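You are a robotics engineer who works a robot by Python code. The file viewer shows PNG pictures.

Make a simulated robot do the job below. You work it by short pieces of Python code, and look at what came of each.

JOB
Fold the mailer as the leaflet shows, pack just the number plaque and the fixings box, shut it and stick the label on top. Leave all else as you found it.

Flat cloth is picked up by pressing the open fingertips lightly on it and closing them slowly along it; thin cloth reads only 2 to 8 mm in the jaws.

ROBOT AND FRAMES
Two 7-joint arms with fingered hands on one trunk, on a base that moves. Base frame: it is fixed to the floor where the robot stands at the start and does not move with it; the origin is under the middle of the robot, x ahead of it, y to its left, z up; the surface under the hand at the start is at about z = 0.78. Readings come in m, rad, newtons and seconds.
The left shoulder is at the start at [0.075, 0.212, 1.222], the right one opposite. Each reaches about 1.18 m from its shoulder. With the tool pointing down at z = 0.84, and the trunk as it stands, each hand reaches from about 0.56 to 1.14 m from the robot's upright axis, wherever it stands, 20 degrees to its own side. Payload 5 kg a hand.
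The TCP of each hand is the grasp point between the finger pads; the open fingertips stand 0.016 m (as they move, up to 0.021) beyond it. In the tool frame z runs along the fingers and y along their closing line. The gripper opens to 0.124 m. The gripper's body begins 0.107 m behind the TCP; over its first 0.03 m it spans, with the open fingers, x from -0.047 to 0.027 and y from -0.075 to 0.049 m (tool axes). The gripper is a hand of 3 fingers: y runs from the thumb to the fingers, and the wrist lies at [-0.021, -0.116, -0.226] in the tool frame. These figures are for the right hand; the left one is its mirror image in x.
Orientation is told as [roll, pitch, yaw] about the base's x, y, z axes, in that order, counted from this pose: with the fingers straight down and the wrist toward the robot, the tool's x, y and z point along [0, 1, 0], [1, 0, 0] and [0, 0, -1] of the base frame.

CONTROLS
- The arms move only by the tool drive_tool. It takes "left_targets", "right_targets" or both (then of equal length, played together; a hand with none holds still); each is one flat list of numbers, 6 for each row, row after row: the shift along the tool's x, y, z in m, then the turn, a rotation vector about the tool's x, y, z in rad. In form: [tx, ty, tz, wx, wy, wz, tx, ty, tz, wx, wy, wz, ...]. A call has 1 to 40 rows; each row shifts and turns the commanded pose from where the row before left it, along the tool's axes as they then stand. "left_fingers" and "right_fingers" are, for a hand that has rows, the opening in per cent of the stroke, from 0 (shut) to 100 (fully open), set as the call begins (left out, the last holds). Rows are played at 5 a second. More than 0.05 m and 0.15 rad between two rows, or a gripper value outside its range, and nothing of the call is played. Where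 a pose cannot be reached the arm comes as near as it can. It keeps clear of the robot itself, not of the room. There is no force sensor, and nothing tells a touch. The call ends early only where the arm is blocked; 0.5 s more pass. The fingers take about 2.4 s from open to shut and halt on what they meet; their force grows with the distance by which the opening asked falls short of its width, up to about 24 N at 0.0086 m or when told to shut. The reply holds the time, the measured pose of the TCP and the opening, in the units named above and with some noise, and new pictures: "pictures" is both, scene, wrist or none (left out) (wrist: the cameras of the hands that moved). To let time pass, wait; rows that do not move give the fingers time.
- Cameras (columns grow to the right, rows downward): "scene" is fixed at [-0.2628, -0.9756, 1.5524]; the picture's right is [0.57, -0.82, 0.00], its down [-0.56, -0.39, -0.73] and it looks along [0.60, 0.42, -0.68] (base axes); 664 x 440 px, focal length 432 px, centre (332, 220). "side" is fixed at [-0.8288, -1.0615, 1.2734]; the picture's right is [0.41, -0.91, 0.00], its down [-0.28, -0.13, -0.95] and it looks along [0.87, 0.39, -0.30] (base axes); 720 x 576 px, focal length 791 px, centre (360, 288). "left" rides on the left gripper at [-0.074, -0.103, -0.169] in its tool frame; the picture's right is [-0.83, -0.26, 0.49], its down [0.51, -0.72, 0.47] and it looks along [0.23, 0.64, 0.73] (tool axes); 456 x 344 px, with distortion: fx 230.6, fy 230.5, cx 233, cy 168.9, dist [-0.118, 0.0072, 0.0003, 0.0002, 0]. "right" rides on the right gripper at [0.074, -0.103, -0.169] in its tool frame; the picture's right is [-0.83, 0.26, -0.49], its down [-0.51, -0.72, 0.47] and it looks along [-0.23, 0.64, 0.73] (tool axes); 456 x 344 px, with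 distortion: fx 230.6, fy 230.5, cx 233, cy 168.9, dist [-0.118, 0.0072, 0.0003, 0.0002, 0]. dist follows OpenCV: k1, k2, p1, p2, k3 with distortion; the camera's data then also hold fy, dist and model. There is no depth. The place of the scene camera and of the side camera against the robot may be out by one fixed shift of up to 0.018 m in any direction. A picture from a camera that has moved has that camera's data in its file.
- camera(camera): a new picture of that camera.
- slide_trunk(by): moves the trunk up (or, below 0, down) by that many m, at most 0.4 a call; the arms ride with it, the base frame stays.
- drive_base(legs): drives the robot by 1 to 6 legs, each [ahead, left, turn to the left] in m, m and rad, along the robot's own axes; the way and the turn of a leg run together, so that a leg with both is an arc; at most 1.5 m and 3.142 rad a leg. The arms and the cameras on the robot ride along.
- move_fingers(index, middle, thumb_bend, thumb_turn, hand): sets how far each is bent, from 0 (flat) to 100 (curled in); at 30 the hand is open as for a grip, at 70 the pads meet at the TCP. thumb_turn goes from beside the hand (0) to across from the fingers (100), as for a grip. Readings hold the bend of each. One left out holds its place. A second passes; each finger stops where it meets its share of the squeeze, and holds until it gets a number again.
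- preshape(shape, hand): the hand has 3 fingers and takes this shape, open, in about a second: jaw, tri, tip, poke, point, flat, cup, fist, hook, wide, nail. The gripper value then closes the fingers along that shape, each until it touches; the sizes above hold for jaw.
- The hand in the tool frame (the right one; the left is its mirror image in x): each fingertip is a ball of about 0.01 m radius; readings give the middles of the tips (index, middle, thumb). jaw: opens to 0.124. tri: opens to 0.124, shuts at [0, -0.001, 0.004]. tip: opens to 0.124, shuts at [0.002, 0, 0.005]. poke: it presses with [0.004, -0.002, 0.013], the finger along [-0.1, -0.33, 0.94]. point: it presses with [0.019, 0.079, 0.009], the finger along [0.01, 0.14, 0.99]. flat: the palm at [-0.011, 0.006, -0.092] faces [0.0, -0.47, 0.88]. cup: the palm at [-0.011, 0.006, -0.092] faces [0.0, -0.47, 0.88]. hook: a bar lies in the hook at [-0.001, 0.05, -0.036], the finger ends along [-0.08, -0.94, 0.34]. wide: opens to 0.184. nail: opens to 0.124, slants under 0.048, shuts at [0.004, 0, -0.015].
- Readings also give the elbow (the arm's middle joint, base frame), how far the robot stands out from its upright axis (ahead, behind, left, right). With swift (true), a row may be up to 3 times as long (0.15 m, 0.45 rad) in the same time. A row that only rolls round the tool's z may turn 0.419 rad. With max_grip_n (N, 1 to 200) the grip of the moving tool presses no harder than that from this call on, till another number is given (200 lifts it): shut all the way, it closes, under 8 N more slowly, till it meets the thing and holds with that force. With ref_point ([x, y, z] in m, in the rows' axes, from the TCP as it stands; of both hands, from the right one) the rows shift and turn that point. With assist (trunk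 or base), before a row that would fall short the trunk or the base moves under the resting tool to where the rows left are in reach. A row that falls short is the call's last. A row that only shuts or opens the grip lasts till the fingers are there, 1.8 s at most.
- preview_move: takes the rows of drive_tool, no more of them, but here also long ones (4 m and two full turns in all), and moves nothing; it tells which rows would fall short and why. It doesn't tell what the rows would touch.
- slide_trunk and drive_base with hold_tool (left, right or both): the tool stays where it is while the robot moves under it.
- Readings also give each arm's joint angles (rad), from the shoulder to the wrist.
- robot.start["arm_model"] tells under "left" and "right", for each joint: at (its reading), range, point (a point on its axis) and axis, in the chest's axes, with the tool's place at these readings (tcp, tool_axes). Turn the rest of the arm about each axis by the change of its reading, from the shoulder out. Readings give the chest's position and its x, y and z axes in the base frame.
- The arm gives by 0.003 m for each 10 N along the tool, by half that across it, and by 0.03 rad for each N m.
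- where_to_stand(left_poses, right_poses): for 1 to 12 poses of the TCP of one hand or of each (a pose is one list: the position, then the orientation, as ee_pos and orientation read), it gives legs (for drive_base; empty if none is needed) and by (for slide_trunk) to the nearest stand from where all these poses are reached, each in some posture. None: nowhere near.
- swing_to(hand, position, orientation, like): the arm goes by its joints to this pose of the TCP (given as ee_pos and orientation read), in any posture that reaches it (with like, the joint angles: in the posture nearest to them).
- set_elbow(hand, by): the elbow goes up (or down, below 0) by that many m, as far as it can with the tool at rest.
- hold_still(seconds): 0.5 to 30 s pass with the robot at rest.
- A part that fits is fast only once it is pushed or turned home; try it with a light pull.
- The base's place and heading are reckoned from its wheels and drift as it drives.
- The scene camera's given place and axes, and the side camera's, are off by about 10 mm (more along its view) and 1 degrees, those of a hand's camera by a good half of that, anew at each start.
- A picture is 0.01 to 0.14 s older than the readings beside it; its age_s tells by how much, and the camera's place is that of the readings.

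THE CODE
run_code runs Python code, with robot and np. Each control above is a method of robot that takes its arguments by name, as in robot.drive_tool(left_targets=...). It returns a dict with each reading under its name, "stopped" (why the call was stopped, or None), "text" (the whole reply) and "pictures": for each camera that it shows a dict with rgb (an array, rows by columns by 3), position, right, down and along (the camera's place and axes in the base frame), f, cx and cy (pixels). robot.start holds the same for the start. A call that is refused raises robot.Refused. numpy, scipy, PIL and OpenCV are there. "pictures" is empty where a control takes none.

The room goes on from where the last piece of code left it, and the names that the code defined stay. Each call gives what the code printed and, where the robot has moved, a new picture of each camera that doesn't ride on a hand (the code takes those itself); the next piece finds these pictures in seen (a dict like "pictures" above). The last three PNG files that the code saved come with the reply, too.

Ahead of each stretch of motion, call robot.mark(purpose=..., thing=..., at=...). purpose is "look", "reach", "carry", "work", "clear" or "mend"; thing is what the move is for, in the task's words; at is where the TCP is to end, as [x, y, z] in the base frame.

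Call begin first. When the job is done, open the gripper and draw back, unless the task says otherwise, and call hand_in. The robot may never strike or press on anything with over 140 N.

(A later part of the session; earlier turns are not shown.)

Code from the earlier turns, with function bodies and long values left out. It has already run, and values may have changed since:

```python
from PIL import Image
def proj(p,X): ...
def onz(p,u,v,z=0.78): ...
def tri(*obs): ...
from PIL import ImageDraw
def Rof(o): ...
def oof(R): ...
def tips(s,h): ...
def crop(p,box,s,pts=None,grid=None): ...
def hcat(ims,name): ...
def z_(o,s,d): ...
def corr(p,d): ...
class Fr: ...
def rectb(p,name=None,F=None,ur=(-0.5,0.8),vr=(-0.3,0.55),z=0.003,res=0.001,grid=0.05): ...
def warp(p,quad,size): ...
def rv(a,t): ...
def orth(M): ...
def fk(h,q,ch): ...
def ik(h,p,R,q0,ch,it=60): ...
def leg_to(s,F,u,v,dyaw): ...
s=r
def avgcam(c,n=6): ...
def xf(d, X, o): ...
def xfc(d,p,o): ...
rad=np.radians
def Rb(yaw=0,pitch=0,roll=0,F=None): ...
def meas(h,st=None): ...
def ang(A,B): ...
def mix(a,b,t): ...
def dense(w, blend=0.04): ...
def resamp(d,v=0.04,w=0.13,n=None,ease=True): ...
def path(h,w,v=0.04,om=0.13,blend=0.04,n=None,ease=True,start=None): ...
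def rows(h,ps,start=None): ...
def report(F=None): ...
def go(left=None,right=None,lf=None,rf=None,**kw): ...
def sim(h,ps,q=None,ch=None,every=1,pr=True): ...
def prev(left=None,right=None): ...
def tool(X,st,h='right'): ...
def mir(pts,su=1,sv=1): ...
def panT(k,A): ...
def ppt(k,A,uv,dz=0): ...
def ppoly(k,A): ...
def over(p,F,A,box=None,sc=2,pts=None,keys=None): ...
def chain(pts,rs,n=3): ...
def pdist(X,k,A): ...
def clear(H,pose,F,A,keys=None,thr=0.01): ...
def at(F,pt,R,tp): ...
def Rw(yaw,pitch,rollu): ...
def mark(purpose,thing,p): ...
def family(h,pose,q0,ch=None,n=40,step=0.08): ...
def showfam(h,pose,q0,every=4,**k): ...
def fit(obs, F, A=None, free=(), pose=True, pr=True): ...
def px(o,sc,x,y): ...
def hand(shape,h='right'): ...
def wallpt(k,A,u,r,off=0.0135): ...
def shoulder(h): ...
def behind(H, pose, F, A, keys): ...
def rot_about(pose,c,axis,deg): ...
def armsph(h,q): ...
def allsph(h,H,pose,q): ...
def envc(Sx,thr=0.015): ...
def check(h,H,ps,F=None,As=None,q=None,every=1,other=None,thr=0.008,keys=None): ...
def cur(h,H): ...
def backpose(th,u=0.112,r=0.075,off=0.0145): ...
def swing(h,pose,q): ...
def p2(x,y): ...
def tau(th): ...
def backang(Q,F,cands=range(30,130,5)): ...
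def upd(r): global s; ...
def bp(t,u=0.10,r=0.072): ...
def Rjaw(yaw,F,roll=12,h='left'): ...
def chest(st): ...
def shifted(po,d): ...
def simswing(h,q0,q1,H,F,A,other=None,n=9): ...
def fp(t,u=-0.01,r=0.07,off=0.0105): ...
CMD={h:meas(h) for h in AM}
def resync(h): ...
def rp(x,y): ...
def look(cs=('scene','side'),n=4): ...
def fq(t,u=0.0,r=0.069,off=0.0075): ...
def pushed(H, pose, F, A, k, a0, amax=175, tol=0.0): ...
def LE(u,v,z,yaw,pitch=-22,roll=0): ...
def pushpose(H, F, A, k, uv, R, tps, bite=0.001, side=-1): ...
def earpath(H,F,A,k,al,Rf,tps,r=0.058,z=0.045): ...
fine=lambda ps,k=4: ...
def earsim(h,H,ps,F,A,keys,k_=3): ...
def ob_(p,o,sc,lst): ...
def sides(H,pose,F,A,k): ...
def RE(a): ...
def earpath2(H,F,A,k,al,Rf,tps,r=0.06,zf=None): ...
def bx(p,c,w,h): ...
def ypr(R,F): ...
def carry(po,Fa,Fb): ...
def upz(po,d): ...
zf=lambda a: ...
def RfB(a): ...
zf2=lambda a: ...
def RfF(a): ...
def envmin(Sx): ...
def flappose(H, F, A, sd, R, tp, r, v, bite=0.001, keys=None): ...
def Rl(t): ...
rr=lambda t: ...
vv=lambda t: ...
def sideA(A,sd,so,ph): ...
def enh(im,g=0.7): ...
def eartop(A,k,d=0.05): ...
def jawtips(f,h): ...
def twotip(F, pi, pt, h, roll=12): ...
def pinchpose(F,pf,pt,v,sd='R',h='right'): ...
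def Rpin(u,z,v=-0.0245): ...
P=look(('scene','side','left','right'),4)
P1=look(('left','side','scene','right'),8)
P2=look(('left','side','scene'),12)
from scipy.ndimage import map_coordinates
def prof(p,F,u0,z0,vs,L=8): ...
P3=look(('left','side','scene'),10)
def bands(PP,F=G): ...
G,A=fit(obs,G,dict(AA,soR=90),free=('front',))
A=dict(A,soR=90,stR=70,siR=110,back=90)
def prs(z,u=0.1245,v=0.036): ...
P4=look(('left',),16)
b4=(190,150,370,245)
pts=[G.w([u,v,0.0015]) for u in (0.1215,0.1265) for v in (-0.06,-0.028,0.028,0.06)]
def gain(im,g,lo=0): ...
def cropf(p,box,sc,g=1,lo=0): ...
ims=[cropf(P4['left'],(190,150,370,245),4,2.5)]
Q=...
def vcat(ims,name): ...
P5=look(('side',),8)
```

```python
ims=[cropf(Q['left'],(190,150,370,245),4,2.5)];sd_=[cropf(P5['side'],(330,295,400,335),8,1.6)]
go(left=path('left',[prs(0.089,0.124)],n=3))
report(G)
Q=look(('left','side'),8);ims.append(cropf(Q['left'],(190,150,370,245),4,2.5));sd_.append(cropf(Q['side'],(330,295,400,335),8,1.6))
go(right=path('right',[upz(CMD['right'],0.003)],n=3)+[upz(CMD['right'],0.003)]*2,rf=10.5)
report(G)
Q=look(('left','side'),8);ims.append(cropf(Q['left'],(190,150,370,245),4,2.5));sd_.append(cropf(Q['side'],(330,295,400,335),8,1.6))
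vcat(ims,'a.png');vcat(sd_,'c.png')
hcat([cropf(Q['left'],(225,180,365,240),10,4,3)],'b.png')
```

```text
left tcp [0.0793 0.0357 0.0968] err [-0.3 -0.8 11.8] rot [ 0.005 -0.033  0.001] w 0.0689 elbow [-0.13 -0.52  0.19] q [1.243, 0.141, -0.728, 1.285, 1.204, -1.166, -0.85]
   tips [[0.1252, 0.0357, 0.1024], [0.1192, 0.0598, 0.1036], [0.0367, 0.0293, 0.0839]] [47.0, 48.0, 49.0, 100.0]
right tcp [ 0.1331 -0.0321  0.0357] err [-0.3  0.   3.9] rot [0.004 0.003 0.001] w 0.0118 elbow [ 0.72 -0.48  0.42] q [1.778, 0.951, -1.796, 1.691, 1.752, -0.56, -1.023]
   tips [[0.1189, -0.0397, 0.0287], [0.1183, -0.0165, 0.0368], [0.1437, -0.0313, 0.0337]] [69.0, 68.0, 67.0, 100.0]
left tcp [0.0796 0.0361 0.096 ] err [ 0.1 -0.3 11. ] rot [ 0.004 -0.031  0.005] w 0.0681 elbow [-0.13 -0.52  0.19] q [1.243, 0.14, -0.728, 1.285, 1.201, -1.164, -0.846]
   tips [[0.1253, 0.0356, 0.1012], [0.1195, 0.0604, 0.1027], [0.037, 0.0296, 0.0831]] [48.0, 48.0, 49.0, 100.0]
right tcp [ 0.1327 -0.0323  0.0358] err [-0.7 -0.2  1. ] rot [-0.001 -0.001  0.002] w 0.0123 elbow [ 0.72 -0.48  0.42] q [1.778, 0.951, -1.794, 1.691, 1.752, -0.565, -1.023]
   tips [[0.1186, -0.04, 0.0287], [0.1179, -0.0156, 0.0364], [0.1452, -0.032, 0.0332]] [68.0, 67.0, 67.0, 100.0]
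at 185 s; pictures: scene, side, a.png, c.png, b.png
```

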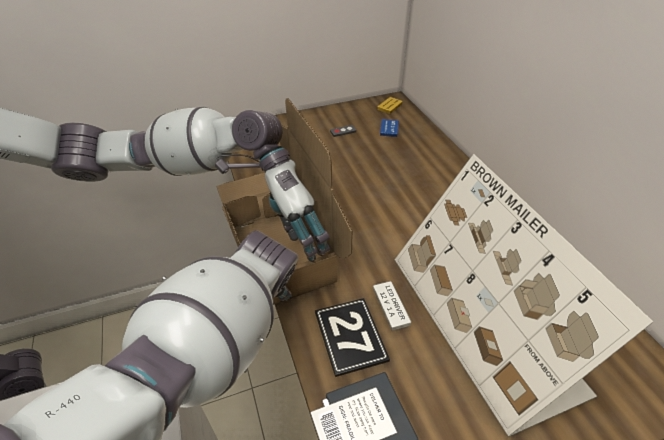

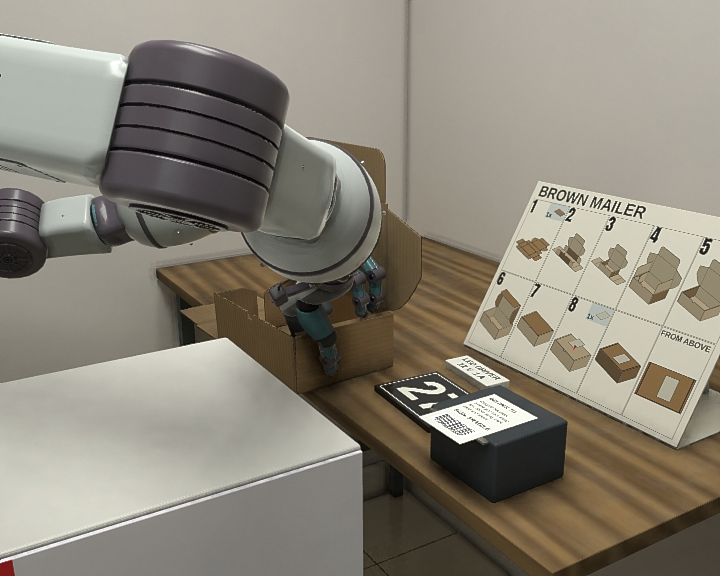

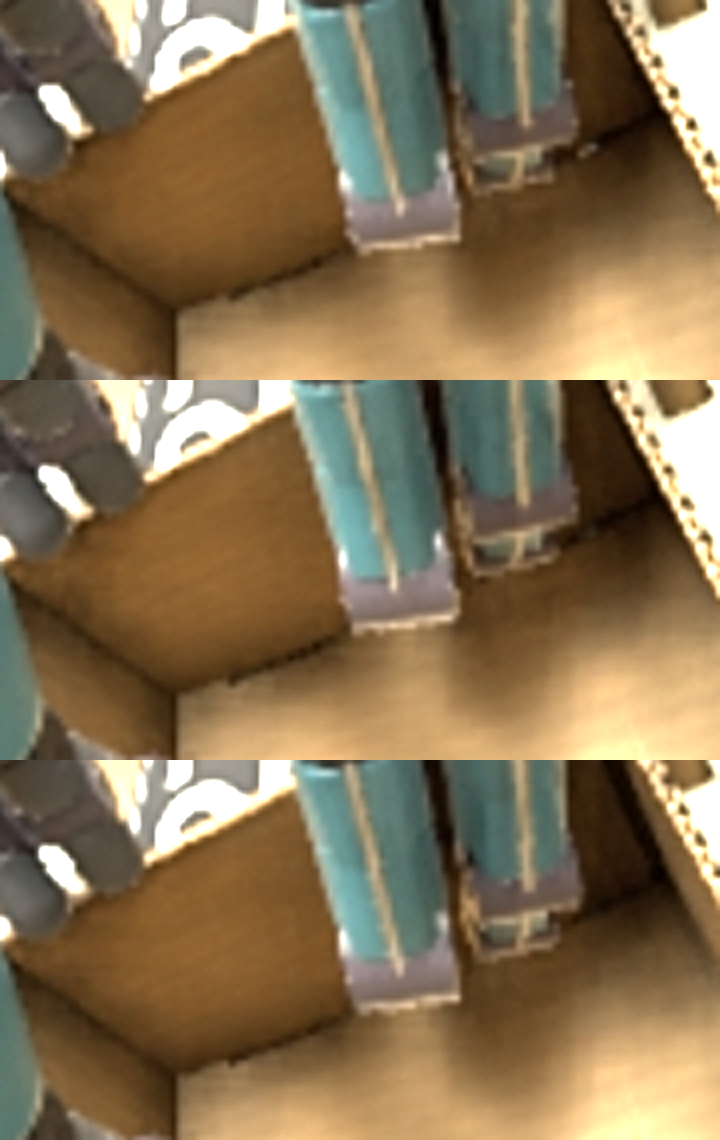

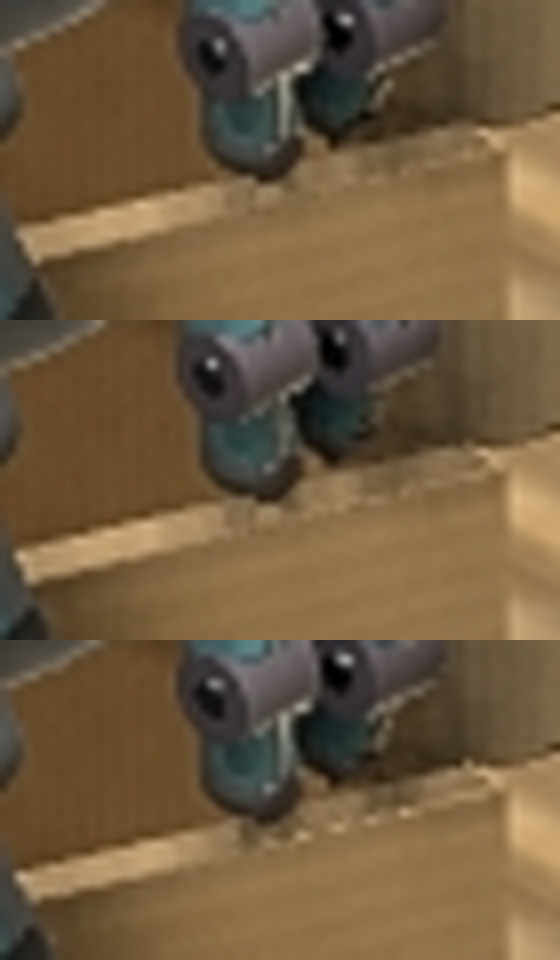

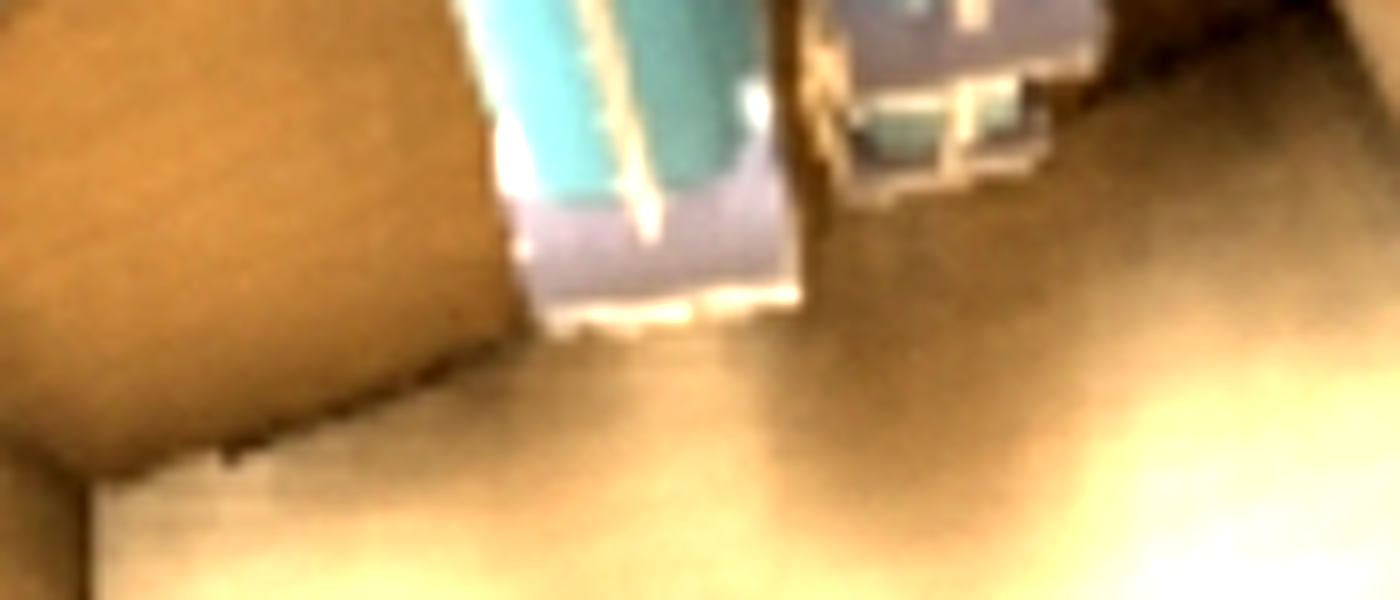

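```python
ims=[cropf(Q['left'],(190,150,370,245),4,2.5)];sd_=[cropf(Q['side'],(330,295,400,335),8,1.6)]
mark('clear','right inner wall of the mailer',prs(0.108)[0])
pr_=shifted(CMD['right'],G.d([-0.005,0,0.001]))
go(right=path('right',[pr_],n=3)+[pr_],left=[CMD['left']]*3+path('left',[prs(0.108)],n=4),rf=24)
report(G)
Q=look(('left','side'),8);ims.append(cropf(Q['left'],(190,150,370,245),4,2.5));sd_.append(cropf(Q['side'],(330,295,400,335),8,1.6))
vcat(ims,'a.png');vcat(sd_,'c.png')
hcat([cropf(Q['left'],(225,180,365,240),10,4,3)],'b.png')
```

```text
left tcp [0.0796 0.0357 0.1054] err [-0.5 -0.7  1.4] rot [-0.    -0.001  0.001] w 0.0671 elbow [-0.12 -0.51  0.2 ] q [1.264, 0.141, -0.74, 1.297, 1.183, -1.192, -0.817]
   tips [[0.1238, 0.0355, 0.1089], [0.1197, 0.0599, 0.1108], [0.0366, 0.0293, 0.0939]] [48.0, 48.0, 49.0, 100.0]
right tcp [ 0.1265 -0.0311  0.0352] err [-2.   1.1 -0.6] rot [-0.001 -0.002  0.002] w 0.0294 elbow [ 0.71 -0.48  0.43] q [1.78, 0.946, -1.796, 1.698, 1.737, -0.564, -1.0]
   tips [[0.1025, -0.0376, 0.0269], [0.1024, -0.0138, 0.0345], [0.1526, -0.0311, 0.032]] [60.0, 60.0, 60.0, 100.0]
at 188 s; pictures: scene, side, a.png, c.png, b.png
```

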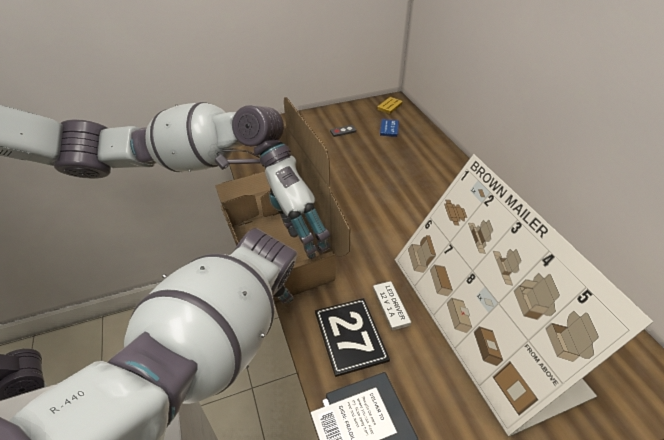

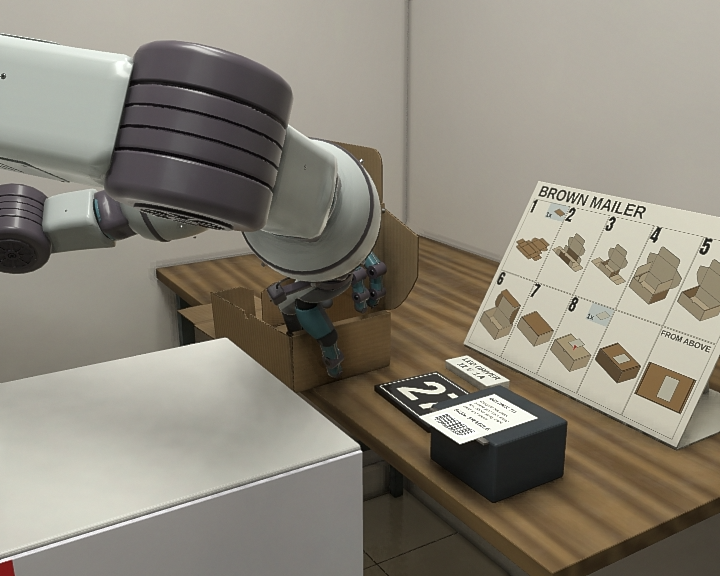

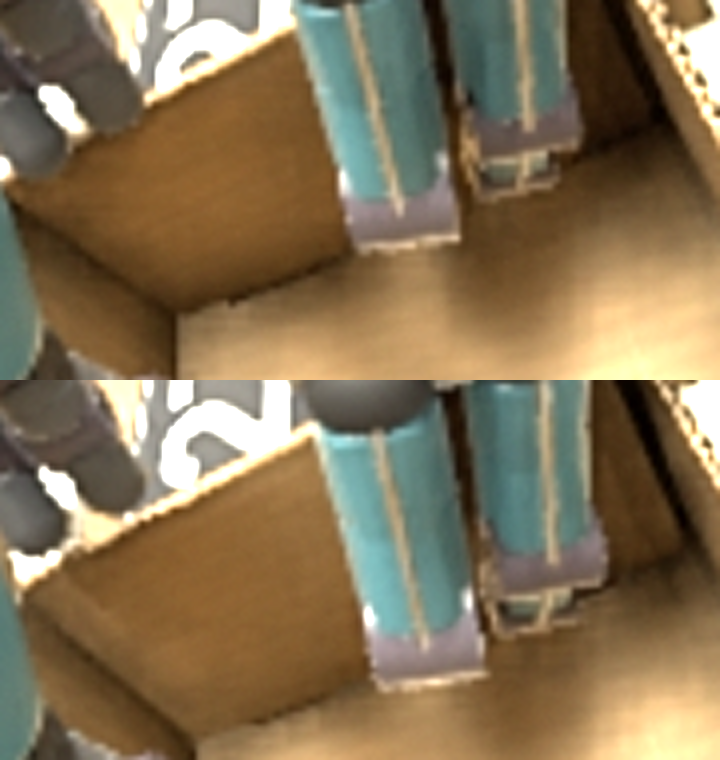

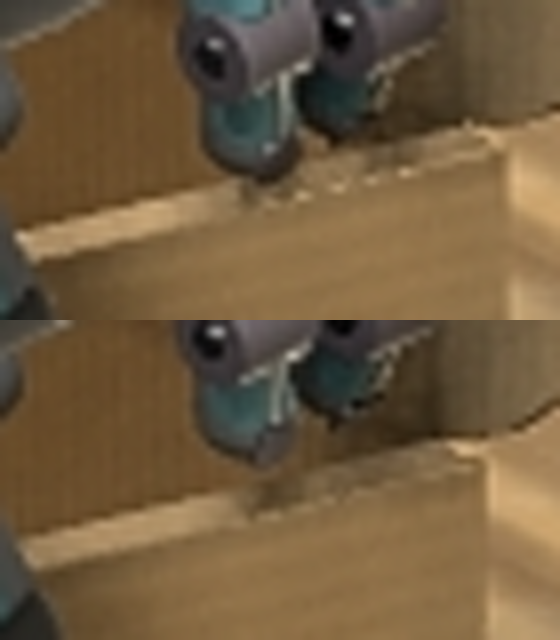

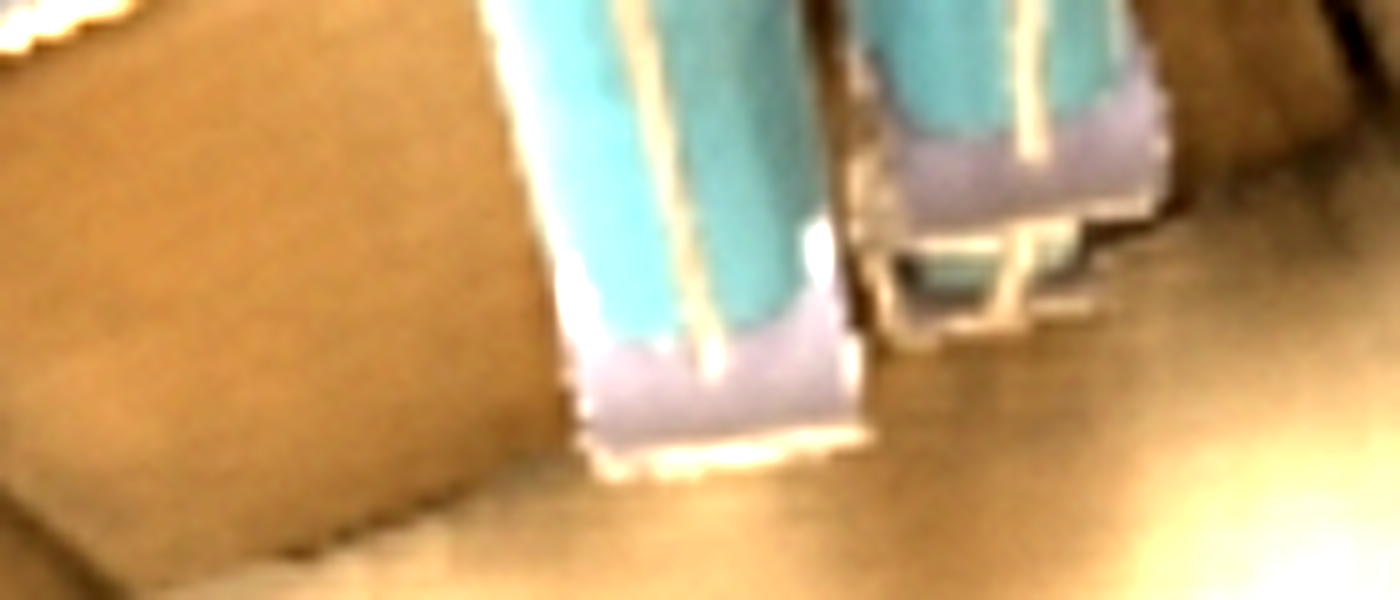

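```python
Q6=look(('left','side','scene','right'),12)
for nm,p in (('P',P['side']),('P1',P1['side']),('P2',P2['side']),('P3',P3['side']),('P5',P5['side']),('now',Q6['side'])):
    g=np.asarray(p['rgb']).astype(float)[...,0]
    prs_=np.array([map_coordinates(g,[np.arange(312,332,0.25)-(x-342)*0.245,np.full(80,x)],order=1) for x in range(337,348)]).mean(0)
    hi=prs_.max();i=prs_.argmax();lo1=prs_[:8].mean();lo2=prs_[i+14:i+22].mean()
    a=np.interp((hi+lo1)/2,np.maximum.accumulate(prs_[:i+1]),np.arange(i+1));b=i+np.interp(-(hi+lo2)/2,np.maximum.accumulate(-prs_[i:]),np.arange(80-i))
    print(nm,'top %.2f bottom %.2f width %.2f'%(312+a/4,312+b/4,(b-a)/4),round(hi),round(lo1),round(lo2))
hcat([cropf(Q6['left'],(190,130,380,260),7,3,3)],'a.png')
hcat([cropf(Q6['right'],(120,120,330,300),5,1.8)],'b.png')
```

```text
P top 313.26 bottom 318.49 width 5.23 91 90 85
P1 top 320.79 bottom 325.16 width 4.37 120 90 66
P2 top 320.84 bottom 325.29 width 4.45 121 90 68
P3 top 320.76 bottom 325.18 width 4.42 125 90 67
P5 top 320.72 bottom 325.15 width 4.43 119 65 66
now top 319.62 bottom 323.75 width 4.13 108 66 68
at 188 s; pictures: a.png, b.png
```

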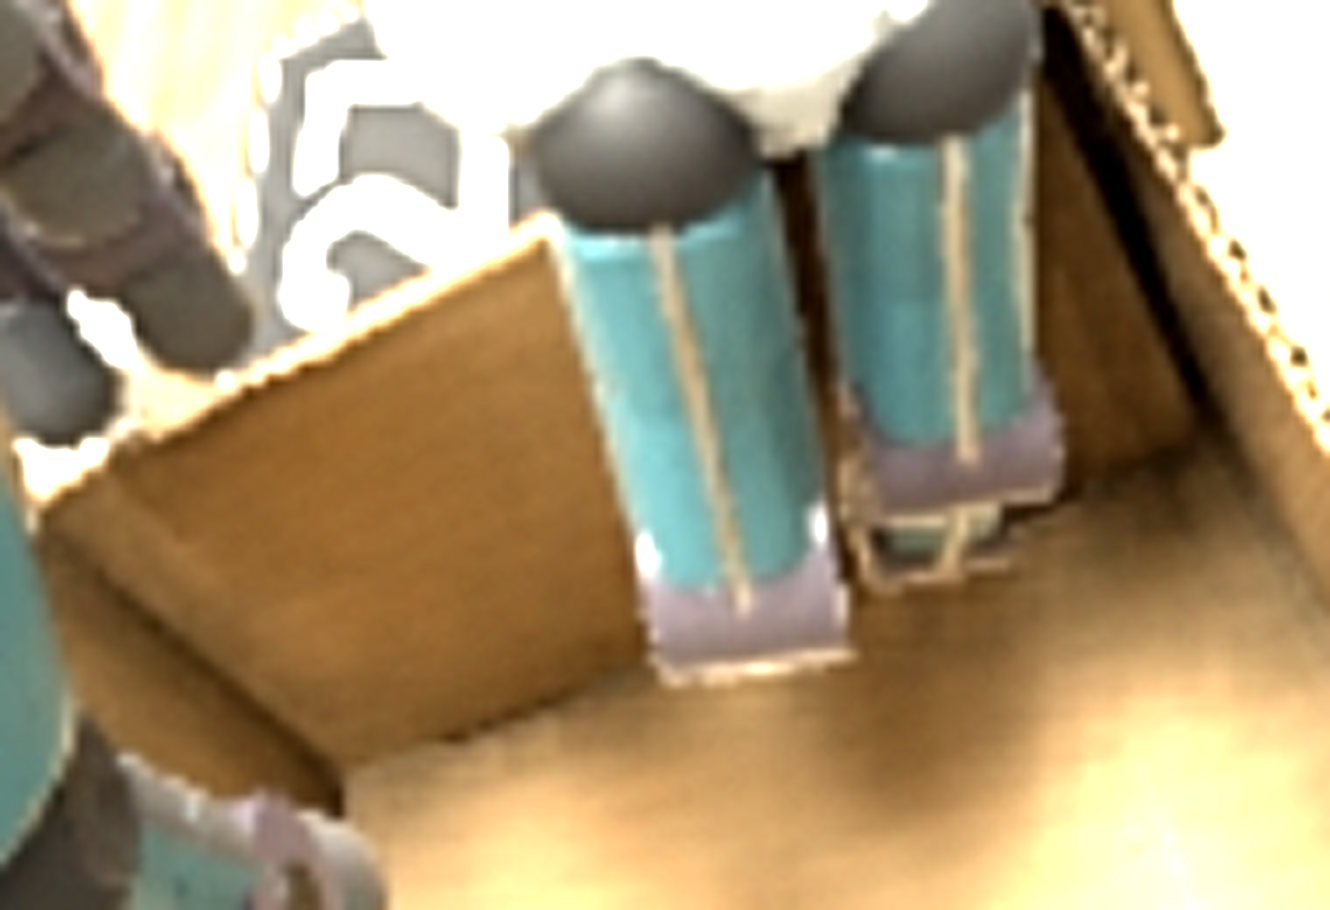

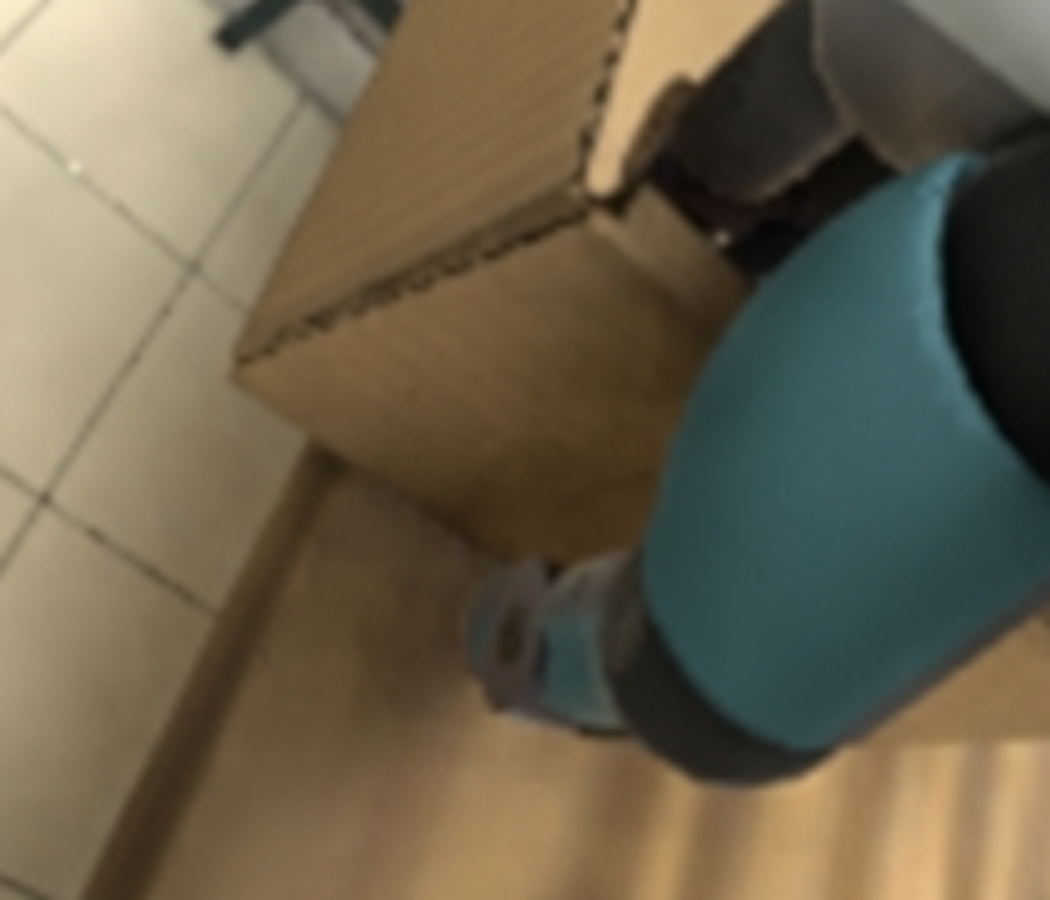

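```python
hcat([cropf(Q6['scene'],(210,170,360,320),7,1.3)],'a.png')
hcat([cropf(Q6['side'],(190,270,420,410),6,1.5)],'b.png')
hcat([cropf(Q6['left'],(0,0,456,344),3,1.8)],'c.png')
```

```text
at 188 s; pictures: a.png, b.png, c.png
```

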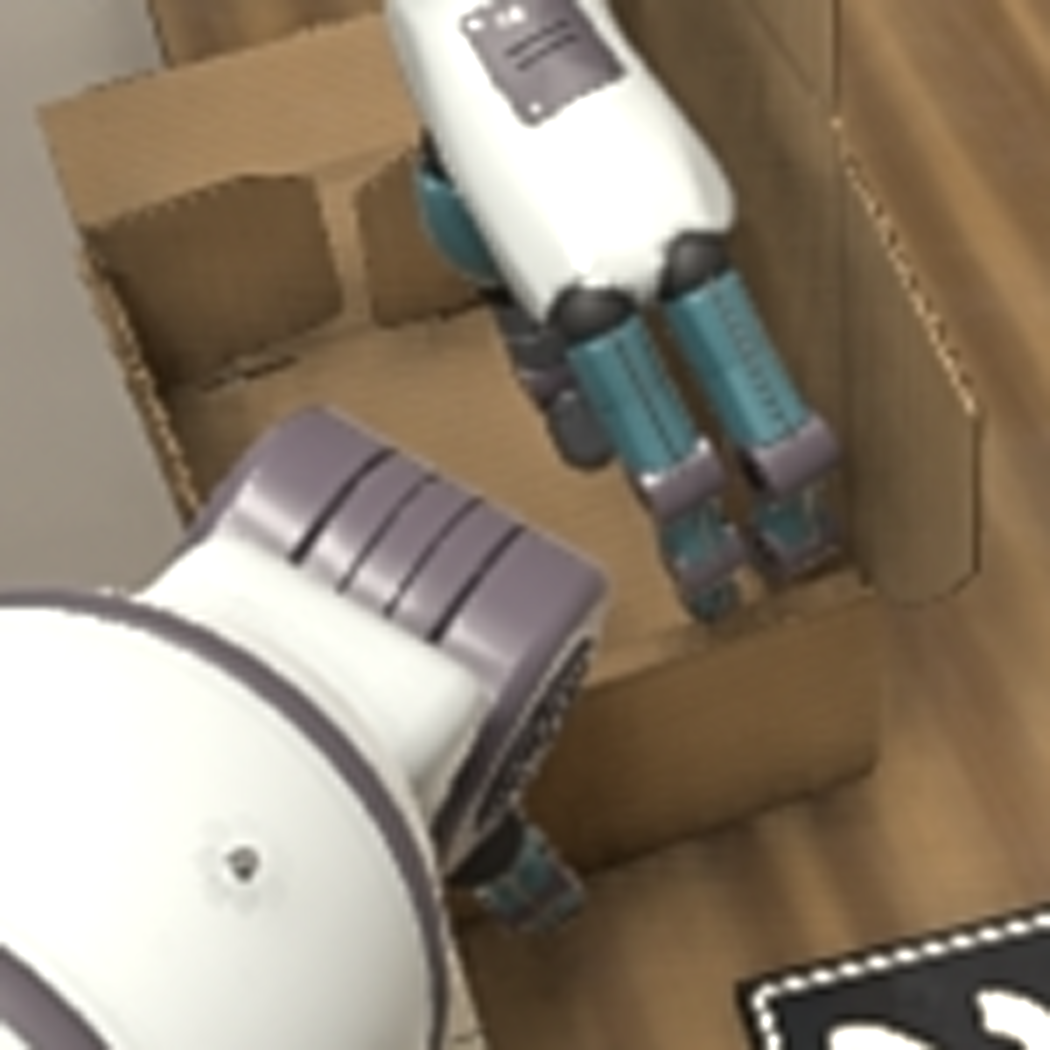

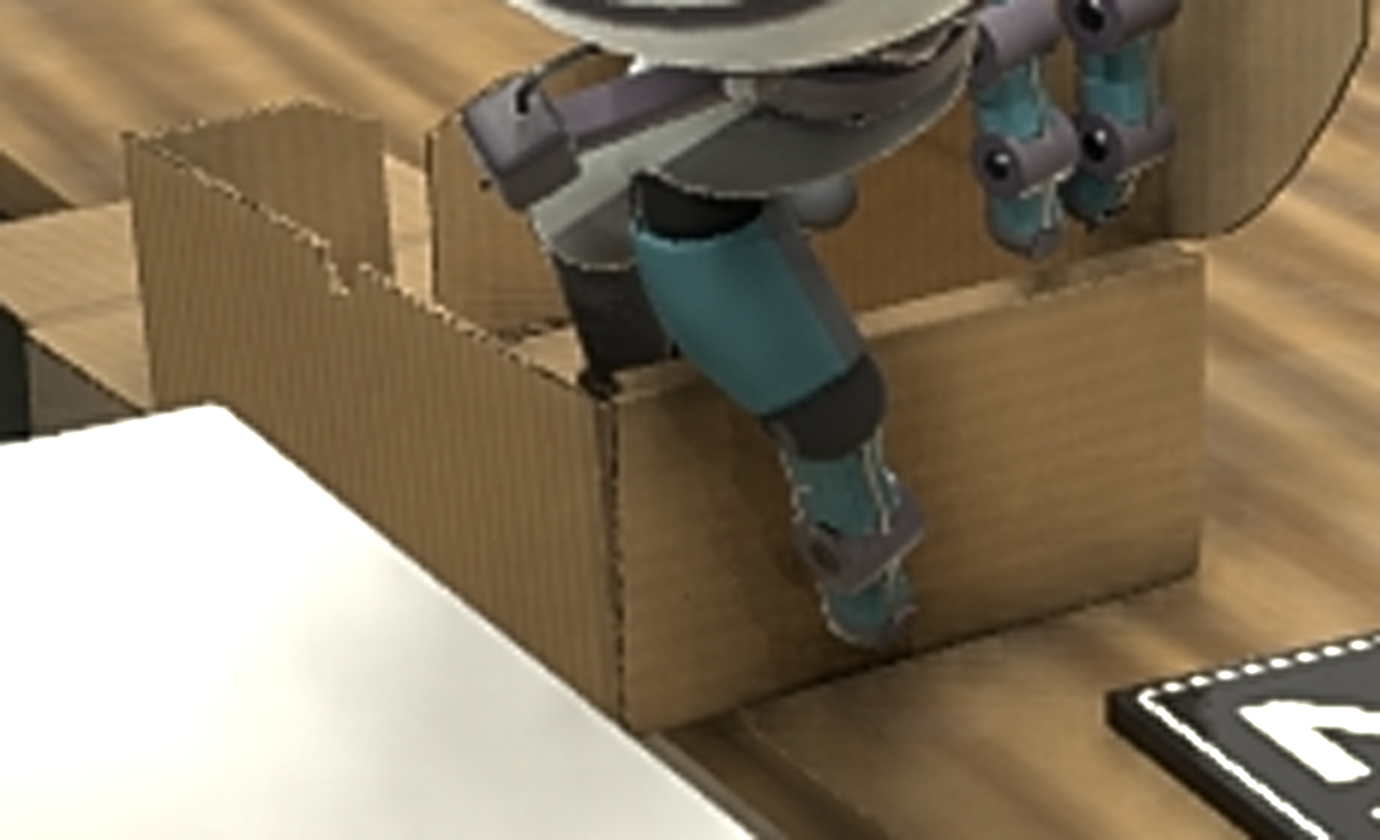

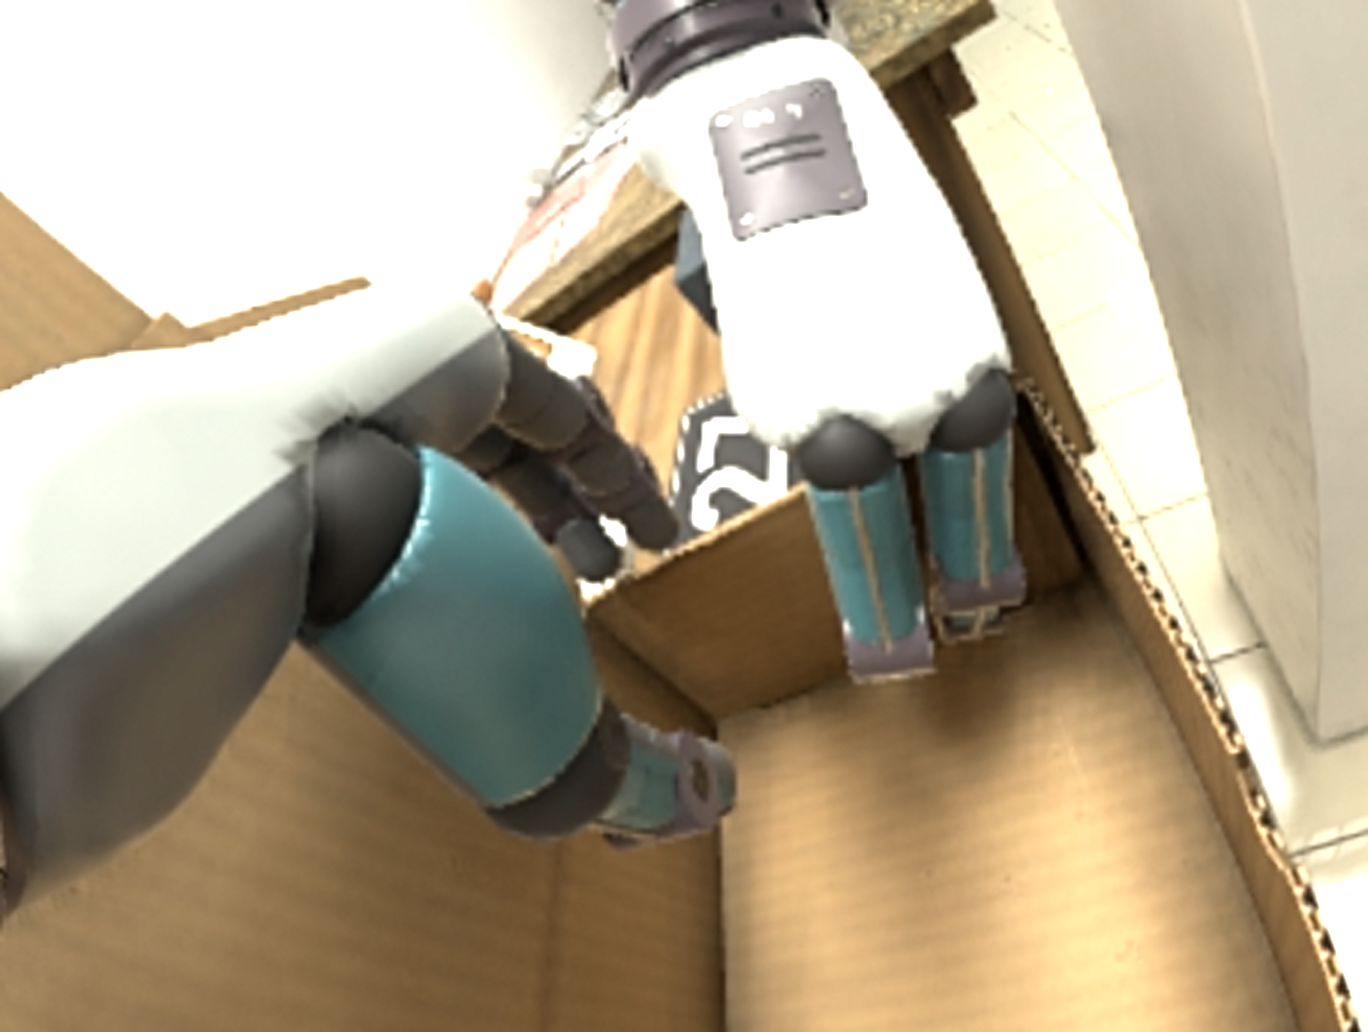

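```python
obs=ob_(Q6['scene'],(210,170),7,[('base',(0.1335,0.088),875,768),('siL',(-0.3135,-0.08),37,107),('front',(-0.13,-0.174),84,236)])+ob_(Q6['side'],(190,270),6,[('base',(0.1335,0.088),1198,570),('base',(0.1335,-0.088),625,735),('front',(-0.13,-0.174),125,135),('soR',(0.22,0.088),1204,252)])
G6,A6=fit(obs,G,dict(A,soR=90),free=('front','soR'))
print('shift',G.l(G6.o))
def foot(p,px_,F): return F.l(onz(p,px_[0],px_[1],0.78+0.003)).round(4)
print('P4',[foot(P4['left'],np.array(x)/3,G) for x in [(720,688),(845,645)]])
print('now',[foot(Q6['left'],np.array(x)/3,G6) for x in [(718,721),(840,678),(1080,577)]])
print('P4 top',G.l(onz(P4['left'],805/3,482/3,0.78+0.091)).round(4),'now top',G6.l(onz(Q6['left'],805/3,487/3,0.78+0.091)).round(4))
report(G6)
```

```text
res [[0.2, -0.0], [0.1, 0.3], [-0.3, -0.7], [0.1, -0.4], [0.0, 0.2], [0.1, 0.2], [-0.2, 0.5]] 
frame [ 0.1575 -0.1423  0.    ] yaw 4.15 {'back': 90.0, 'front': 88.0, 'ebR': 90.0, 'efL': 78.5, 'ebL': 84.0, 'soL': 0.0, 'lid': -0.7, 'efR': 90.0, 'soR': 88.4, 'stR': 70.0, 'siR': 110.0}
shift [-0.00491816 -0.00139984  0.        ]
P4 [array([0.1333, 0.086 , 0.003 ]), array([0.1299, 0.0204, 0.003 ])]
now [array([0.1189, 0.085 , 0.003 ]), array([0.1176, 0.0233, 0.003 ]), array([ 0.1195, -0.077 ,  0.003 ])]
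P4 top [ 0.1347 -0.0121  0.091 ] now top [ 0.1332 -0.0134  0.091 ]
left tcp [0.0847 0.0366 0.1054] err [-0.5 -0.7  1.4] rot [-0.    -0.001  0.001] w 0.0671 elbow [-0.12 -0.51  0.2 ] q [1.264, 0.141, -0.74, 1.297, 1.183, -1.192, -0.817]
   tips [[0.1289, 0.0362, 0.1089], [0.125, 0.0606, 0.1108], [0.0417, 0.0305, 0.0939]] [48.0, 48.0, 49.0, 100.0]
right tcp [ 0.1312 -0.0304  0.0352] err [-1.9  1.1 -0.6] rot [-0.001 -0.002  0.002] w 0.0294 elbow [ 0.71 -0.48  0.43] q [1.78, 0.946, -1.796, 1.698, 1.737, -0.564, -1.0]
   tips [[0.1072, -0.0368, 0.0269], [0.1072, -0.013, 0.0345], [0.1573, -0.0306, 0.032]] [60.0, 60.0, 60.0, 100.0]
at 188 s; pictures: none, as the robot has not moved
```

```python
mark('mend','right inner wall of the mailer',CMD['right'][0])
go(right=[CMD['right']]*5,rf=7)
report(G6)
ut=G6.l(tips(s,'right'))[2][0];print(ut)
G=Fr(G6.w([ut-0.1437,0,0]),G6.yaw)
Rpr=Rb(-80,12,5,G)
Qa=look(('left',),8)
mark('work','right inner wall of the mailer',prs(0.089,0.124)[0])
go(left=path('left',[prs(0.104,0.124),prs(0.089,0.124)],n=5,blend=0.003))
go(right=[CMD['right']]*3,rf=10.5)
report(G)
Qb=look(('left','side'),8)
def strip(p):
    g=np.asarray(p['rgb']).astype(float)[...,0]
    pr=np.array([map_coordinates(g,[np.arange(312,332,0.25)-(x-342)*0.245,np.full(80,x)],order=1) for x in range(337,348)]).mean(0)
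    hi=pr.max();i=pr.argmax();lo1=pr[:8].mean();lo2=pr[i+14:i+22].mean()
    a=np.interp((hi+lo1)/2,np.maximum.accumulate(pr[:i+1]),np.arange(i+1));b=i+np.interp(-(hi+lo2)/2,np.maximum.accumulate(-pr[i:]),np.arange(80-i))
    print('top %.2f bottom %.2f width %.2f'%(312+a/4,312+b/4,(b-a)/4))
strip(Qb['side'])
vcat([cropf(x['left'],(190,150,370,245),5,2.8) for x in (Qa,Qb)],'a.png')
hcat([cropf(Qb['left'],(225,180,365,240),10,4,3)],'b.png')
```

```text
left tcp [0.0847 0.0366 0.1049] err [-0.6 -0.7  0.9] rot [-0.002 -0.001  0.001] w 0.0671 elbow [-0.12 -0.51  0.2 ] q [1.262, 0.141, -0.74, 1.295, 1.183, -1.19, -0.817]
   tips [[0.1288, 0.0361, 0.1084], [0.1249, 0.0605, 0.1102], [0.0416, 0.0304, 0.0934]] [48.0, 48.0, 49.0, 100.0]
right tcp [ 0.1312 -0.0304  0.0356] err [-1.9  1.1 -0.2] rot [-0.003  0.001  0.001] w 0.0108 elbow [ 0.71 -0.48  0.43] q [1.782, 0.946, -1.794, 1.698, 1.737, -0.565, -1.0]
   tips [[0.1177, -0.0374, 0.0282], [0.1182, -0.0136, 0.0372], [0.1444, -0.0302, 0.0335]] [69.0, 68.0, 67.0, 100.0]
0.14438356595869498
left tcp [0.0803 0.0349 0.0975] err [ 0.7 -1.5 12.5] rot [ 0.005 -0.033 -0.004] w 0.0681 elbow [-0.13 -0.52  0.19] q [1.237, 0.147, -0.724, 1.29, 1.206, -1.168, -0.853]
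   tips [[0.1258, 0.0346, 0.1027], [0.1204, 0.0589, 0.1043], [0.0377, 0.0288, 0.0846]] [48.0, 48.0, 49.0, 100.0]
right tcp [ 0.1312 -0.0318  0.0364] err [-1.3 -0.3  0.6] rot [ 0.    -0.001  0.003] w 0.0111 elbow [ 0.71 -0.48  0.43] q [1.789, 0.941, -1.812, 1.691, 1.749, -0.555, -1.011]
   tips [[0.1166, -0.0378, 0.0295], [0.1166, -0.0155, 0.0369], [0.1466, -0.0299, 0.0344]] [67.0, 67.0, 66.0, 100.0]
top 320.08 bottom 323.99 width 3.91
at 194 s; pictures: scene, side, a.png, b.png
```

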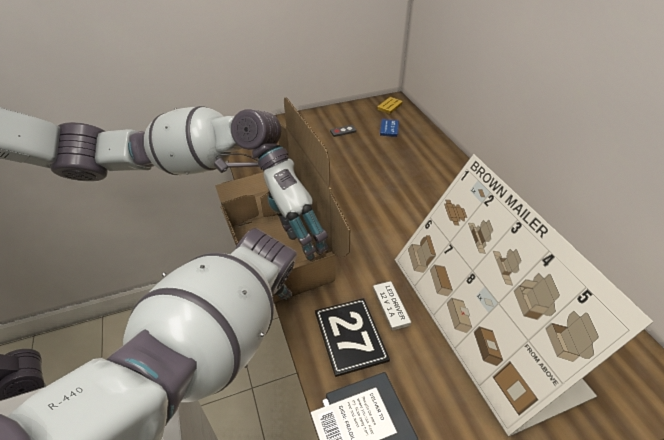

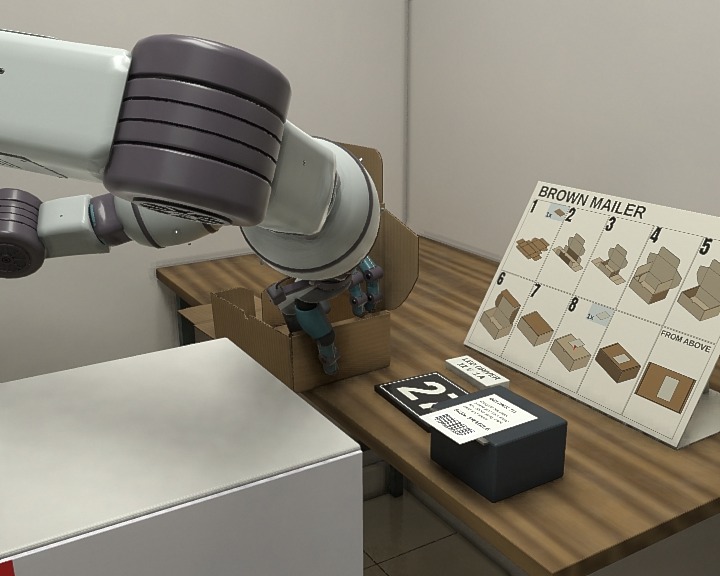

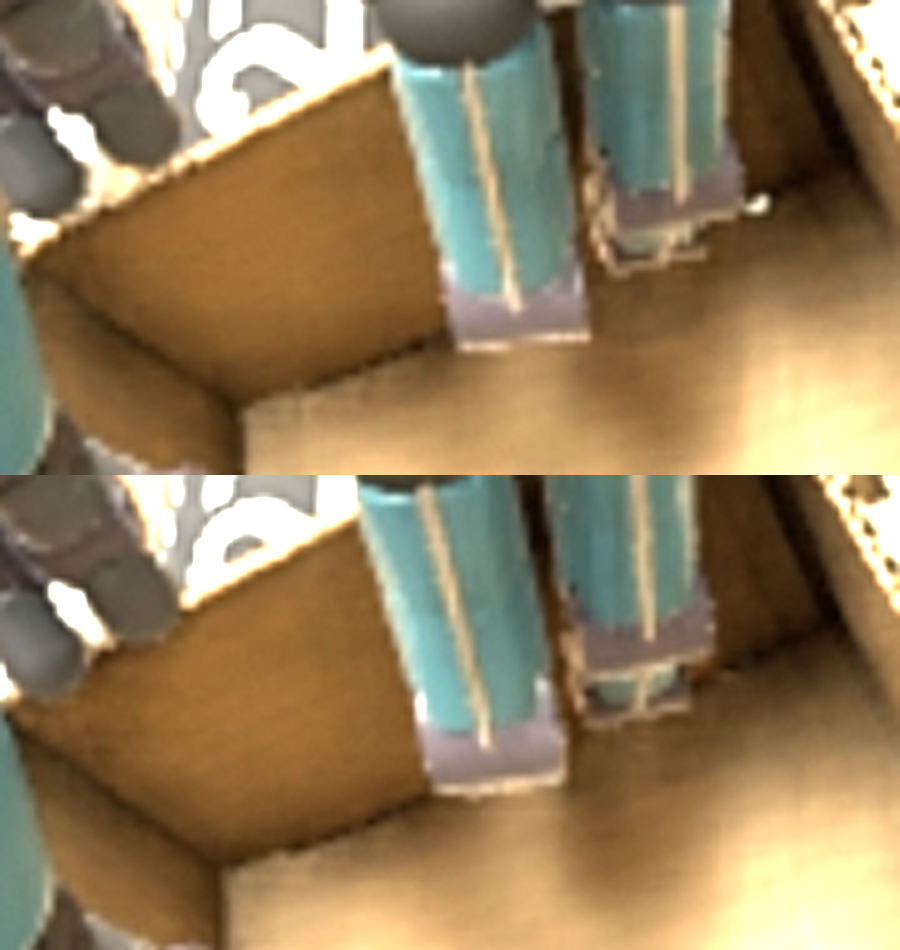

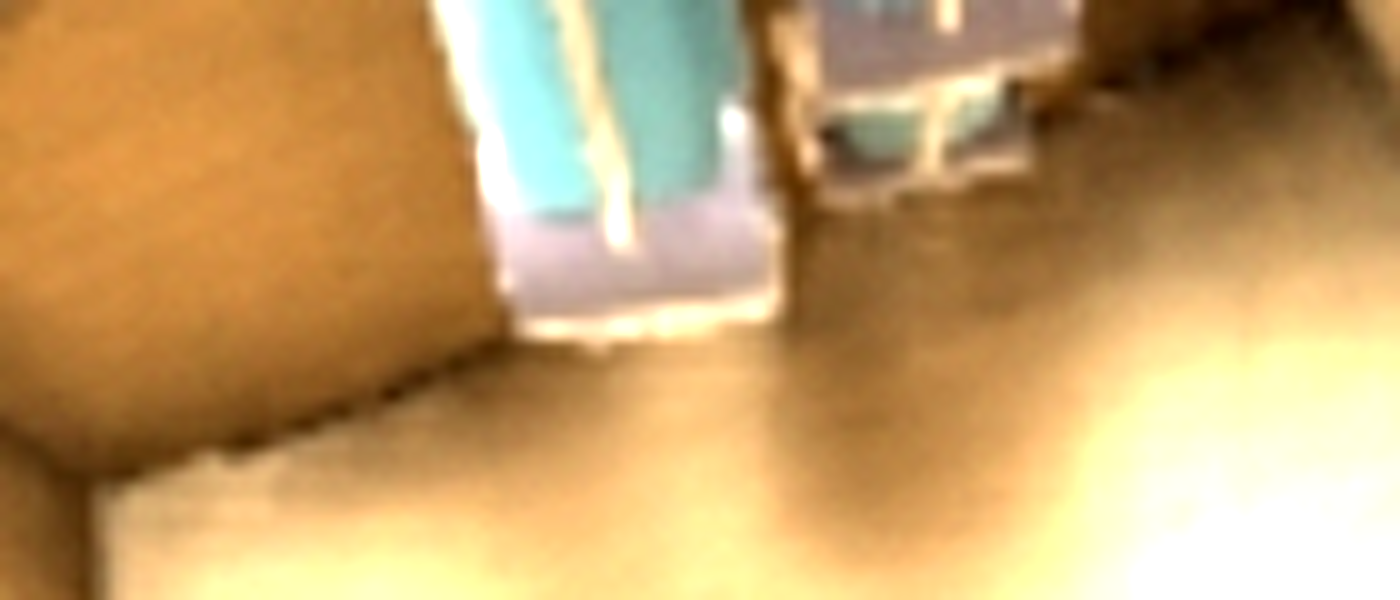

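```python
Qb=look(('left','side'),24)
def ortho(p,F,ur,vr,z=0.0015,res=0.0001):
    us=np.arange(ur[0],ur[1],res);vs=np.arange(vr[0],vr[1],res)
    U,V=np.meshgrid(us,vs,indexing='ij');X=F.w(np.c_[U.ravel(),V.ravel(),np.full(U.size,z)])
    uv=proj(p,X);a=np.asarray(p['rgb']).astype(float)
    return np.stack([map_coordinates(a[...,c],[uv[:,1]-0.5,uv[:,0]-0.5],order=3).reshape(U.shape) for c in range(3)],-1)[::-1,::-1]
Gold=Fr(G6.w([0.0049,0.0014,0]),G6.yaw-rad(0.33))
ims=[]
for p,F in ((P4['left'],Gold),(Q6['left'],G6),(Qa['left'],G),(Qb['left'],G)):
    o=ortho(p,F,(0.112,0.14),(0.005,0.1));im=Image.fromarray(np.clip((o-5)*4,0,255).astype(np.uint8));d=ImageDraw.Draw(im)
    for u in (0.12,0.125,0.13,0.135): d.line([(0,(0.14-u)*1e4),(25,(0.14-u)*1e4)],fill=(0,255,255))
    ims.append(im)
vcat(ims,'a.png')
```

```text
at 194 s; pictures: a.png
```

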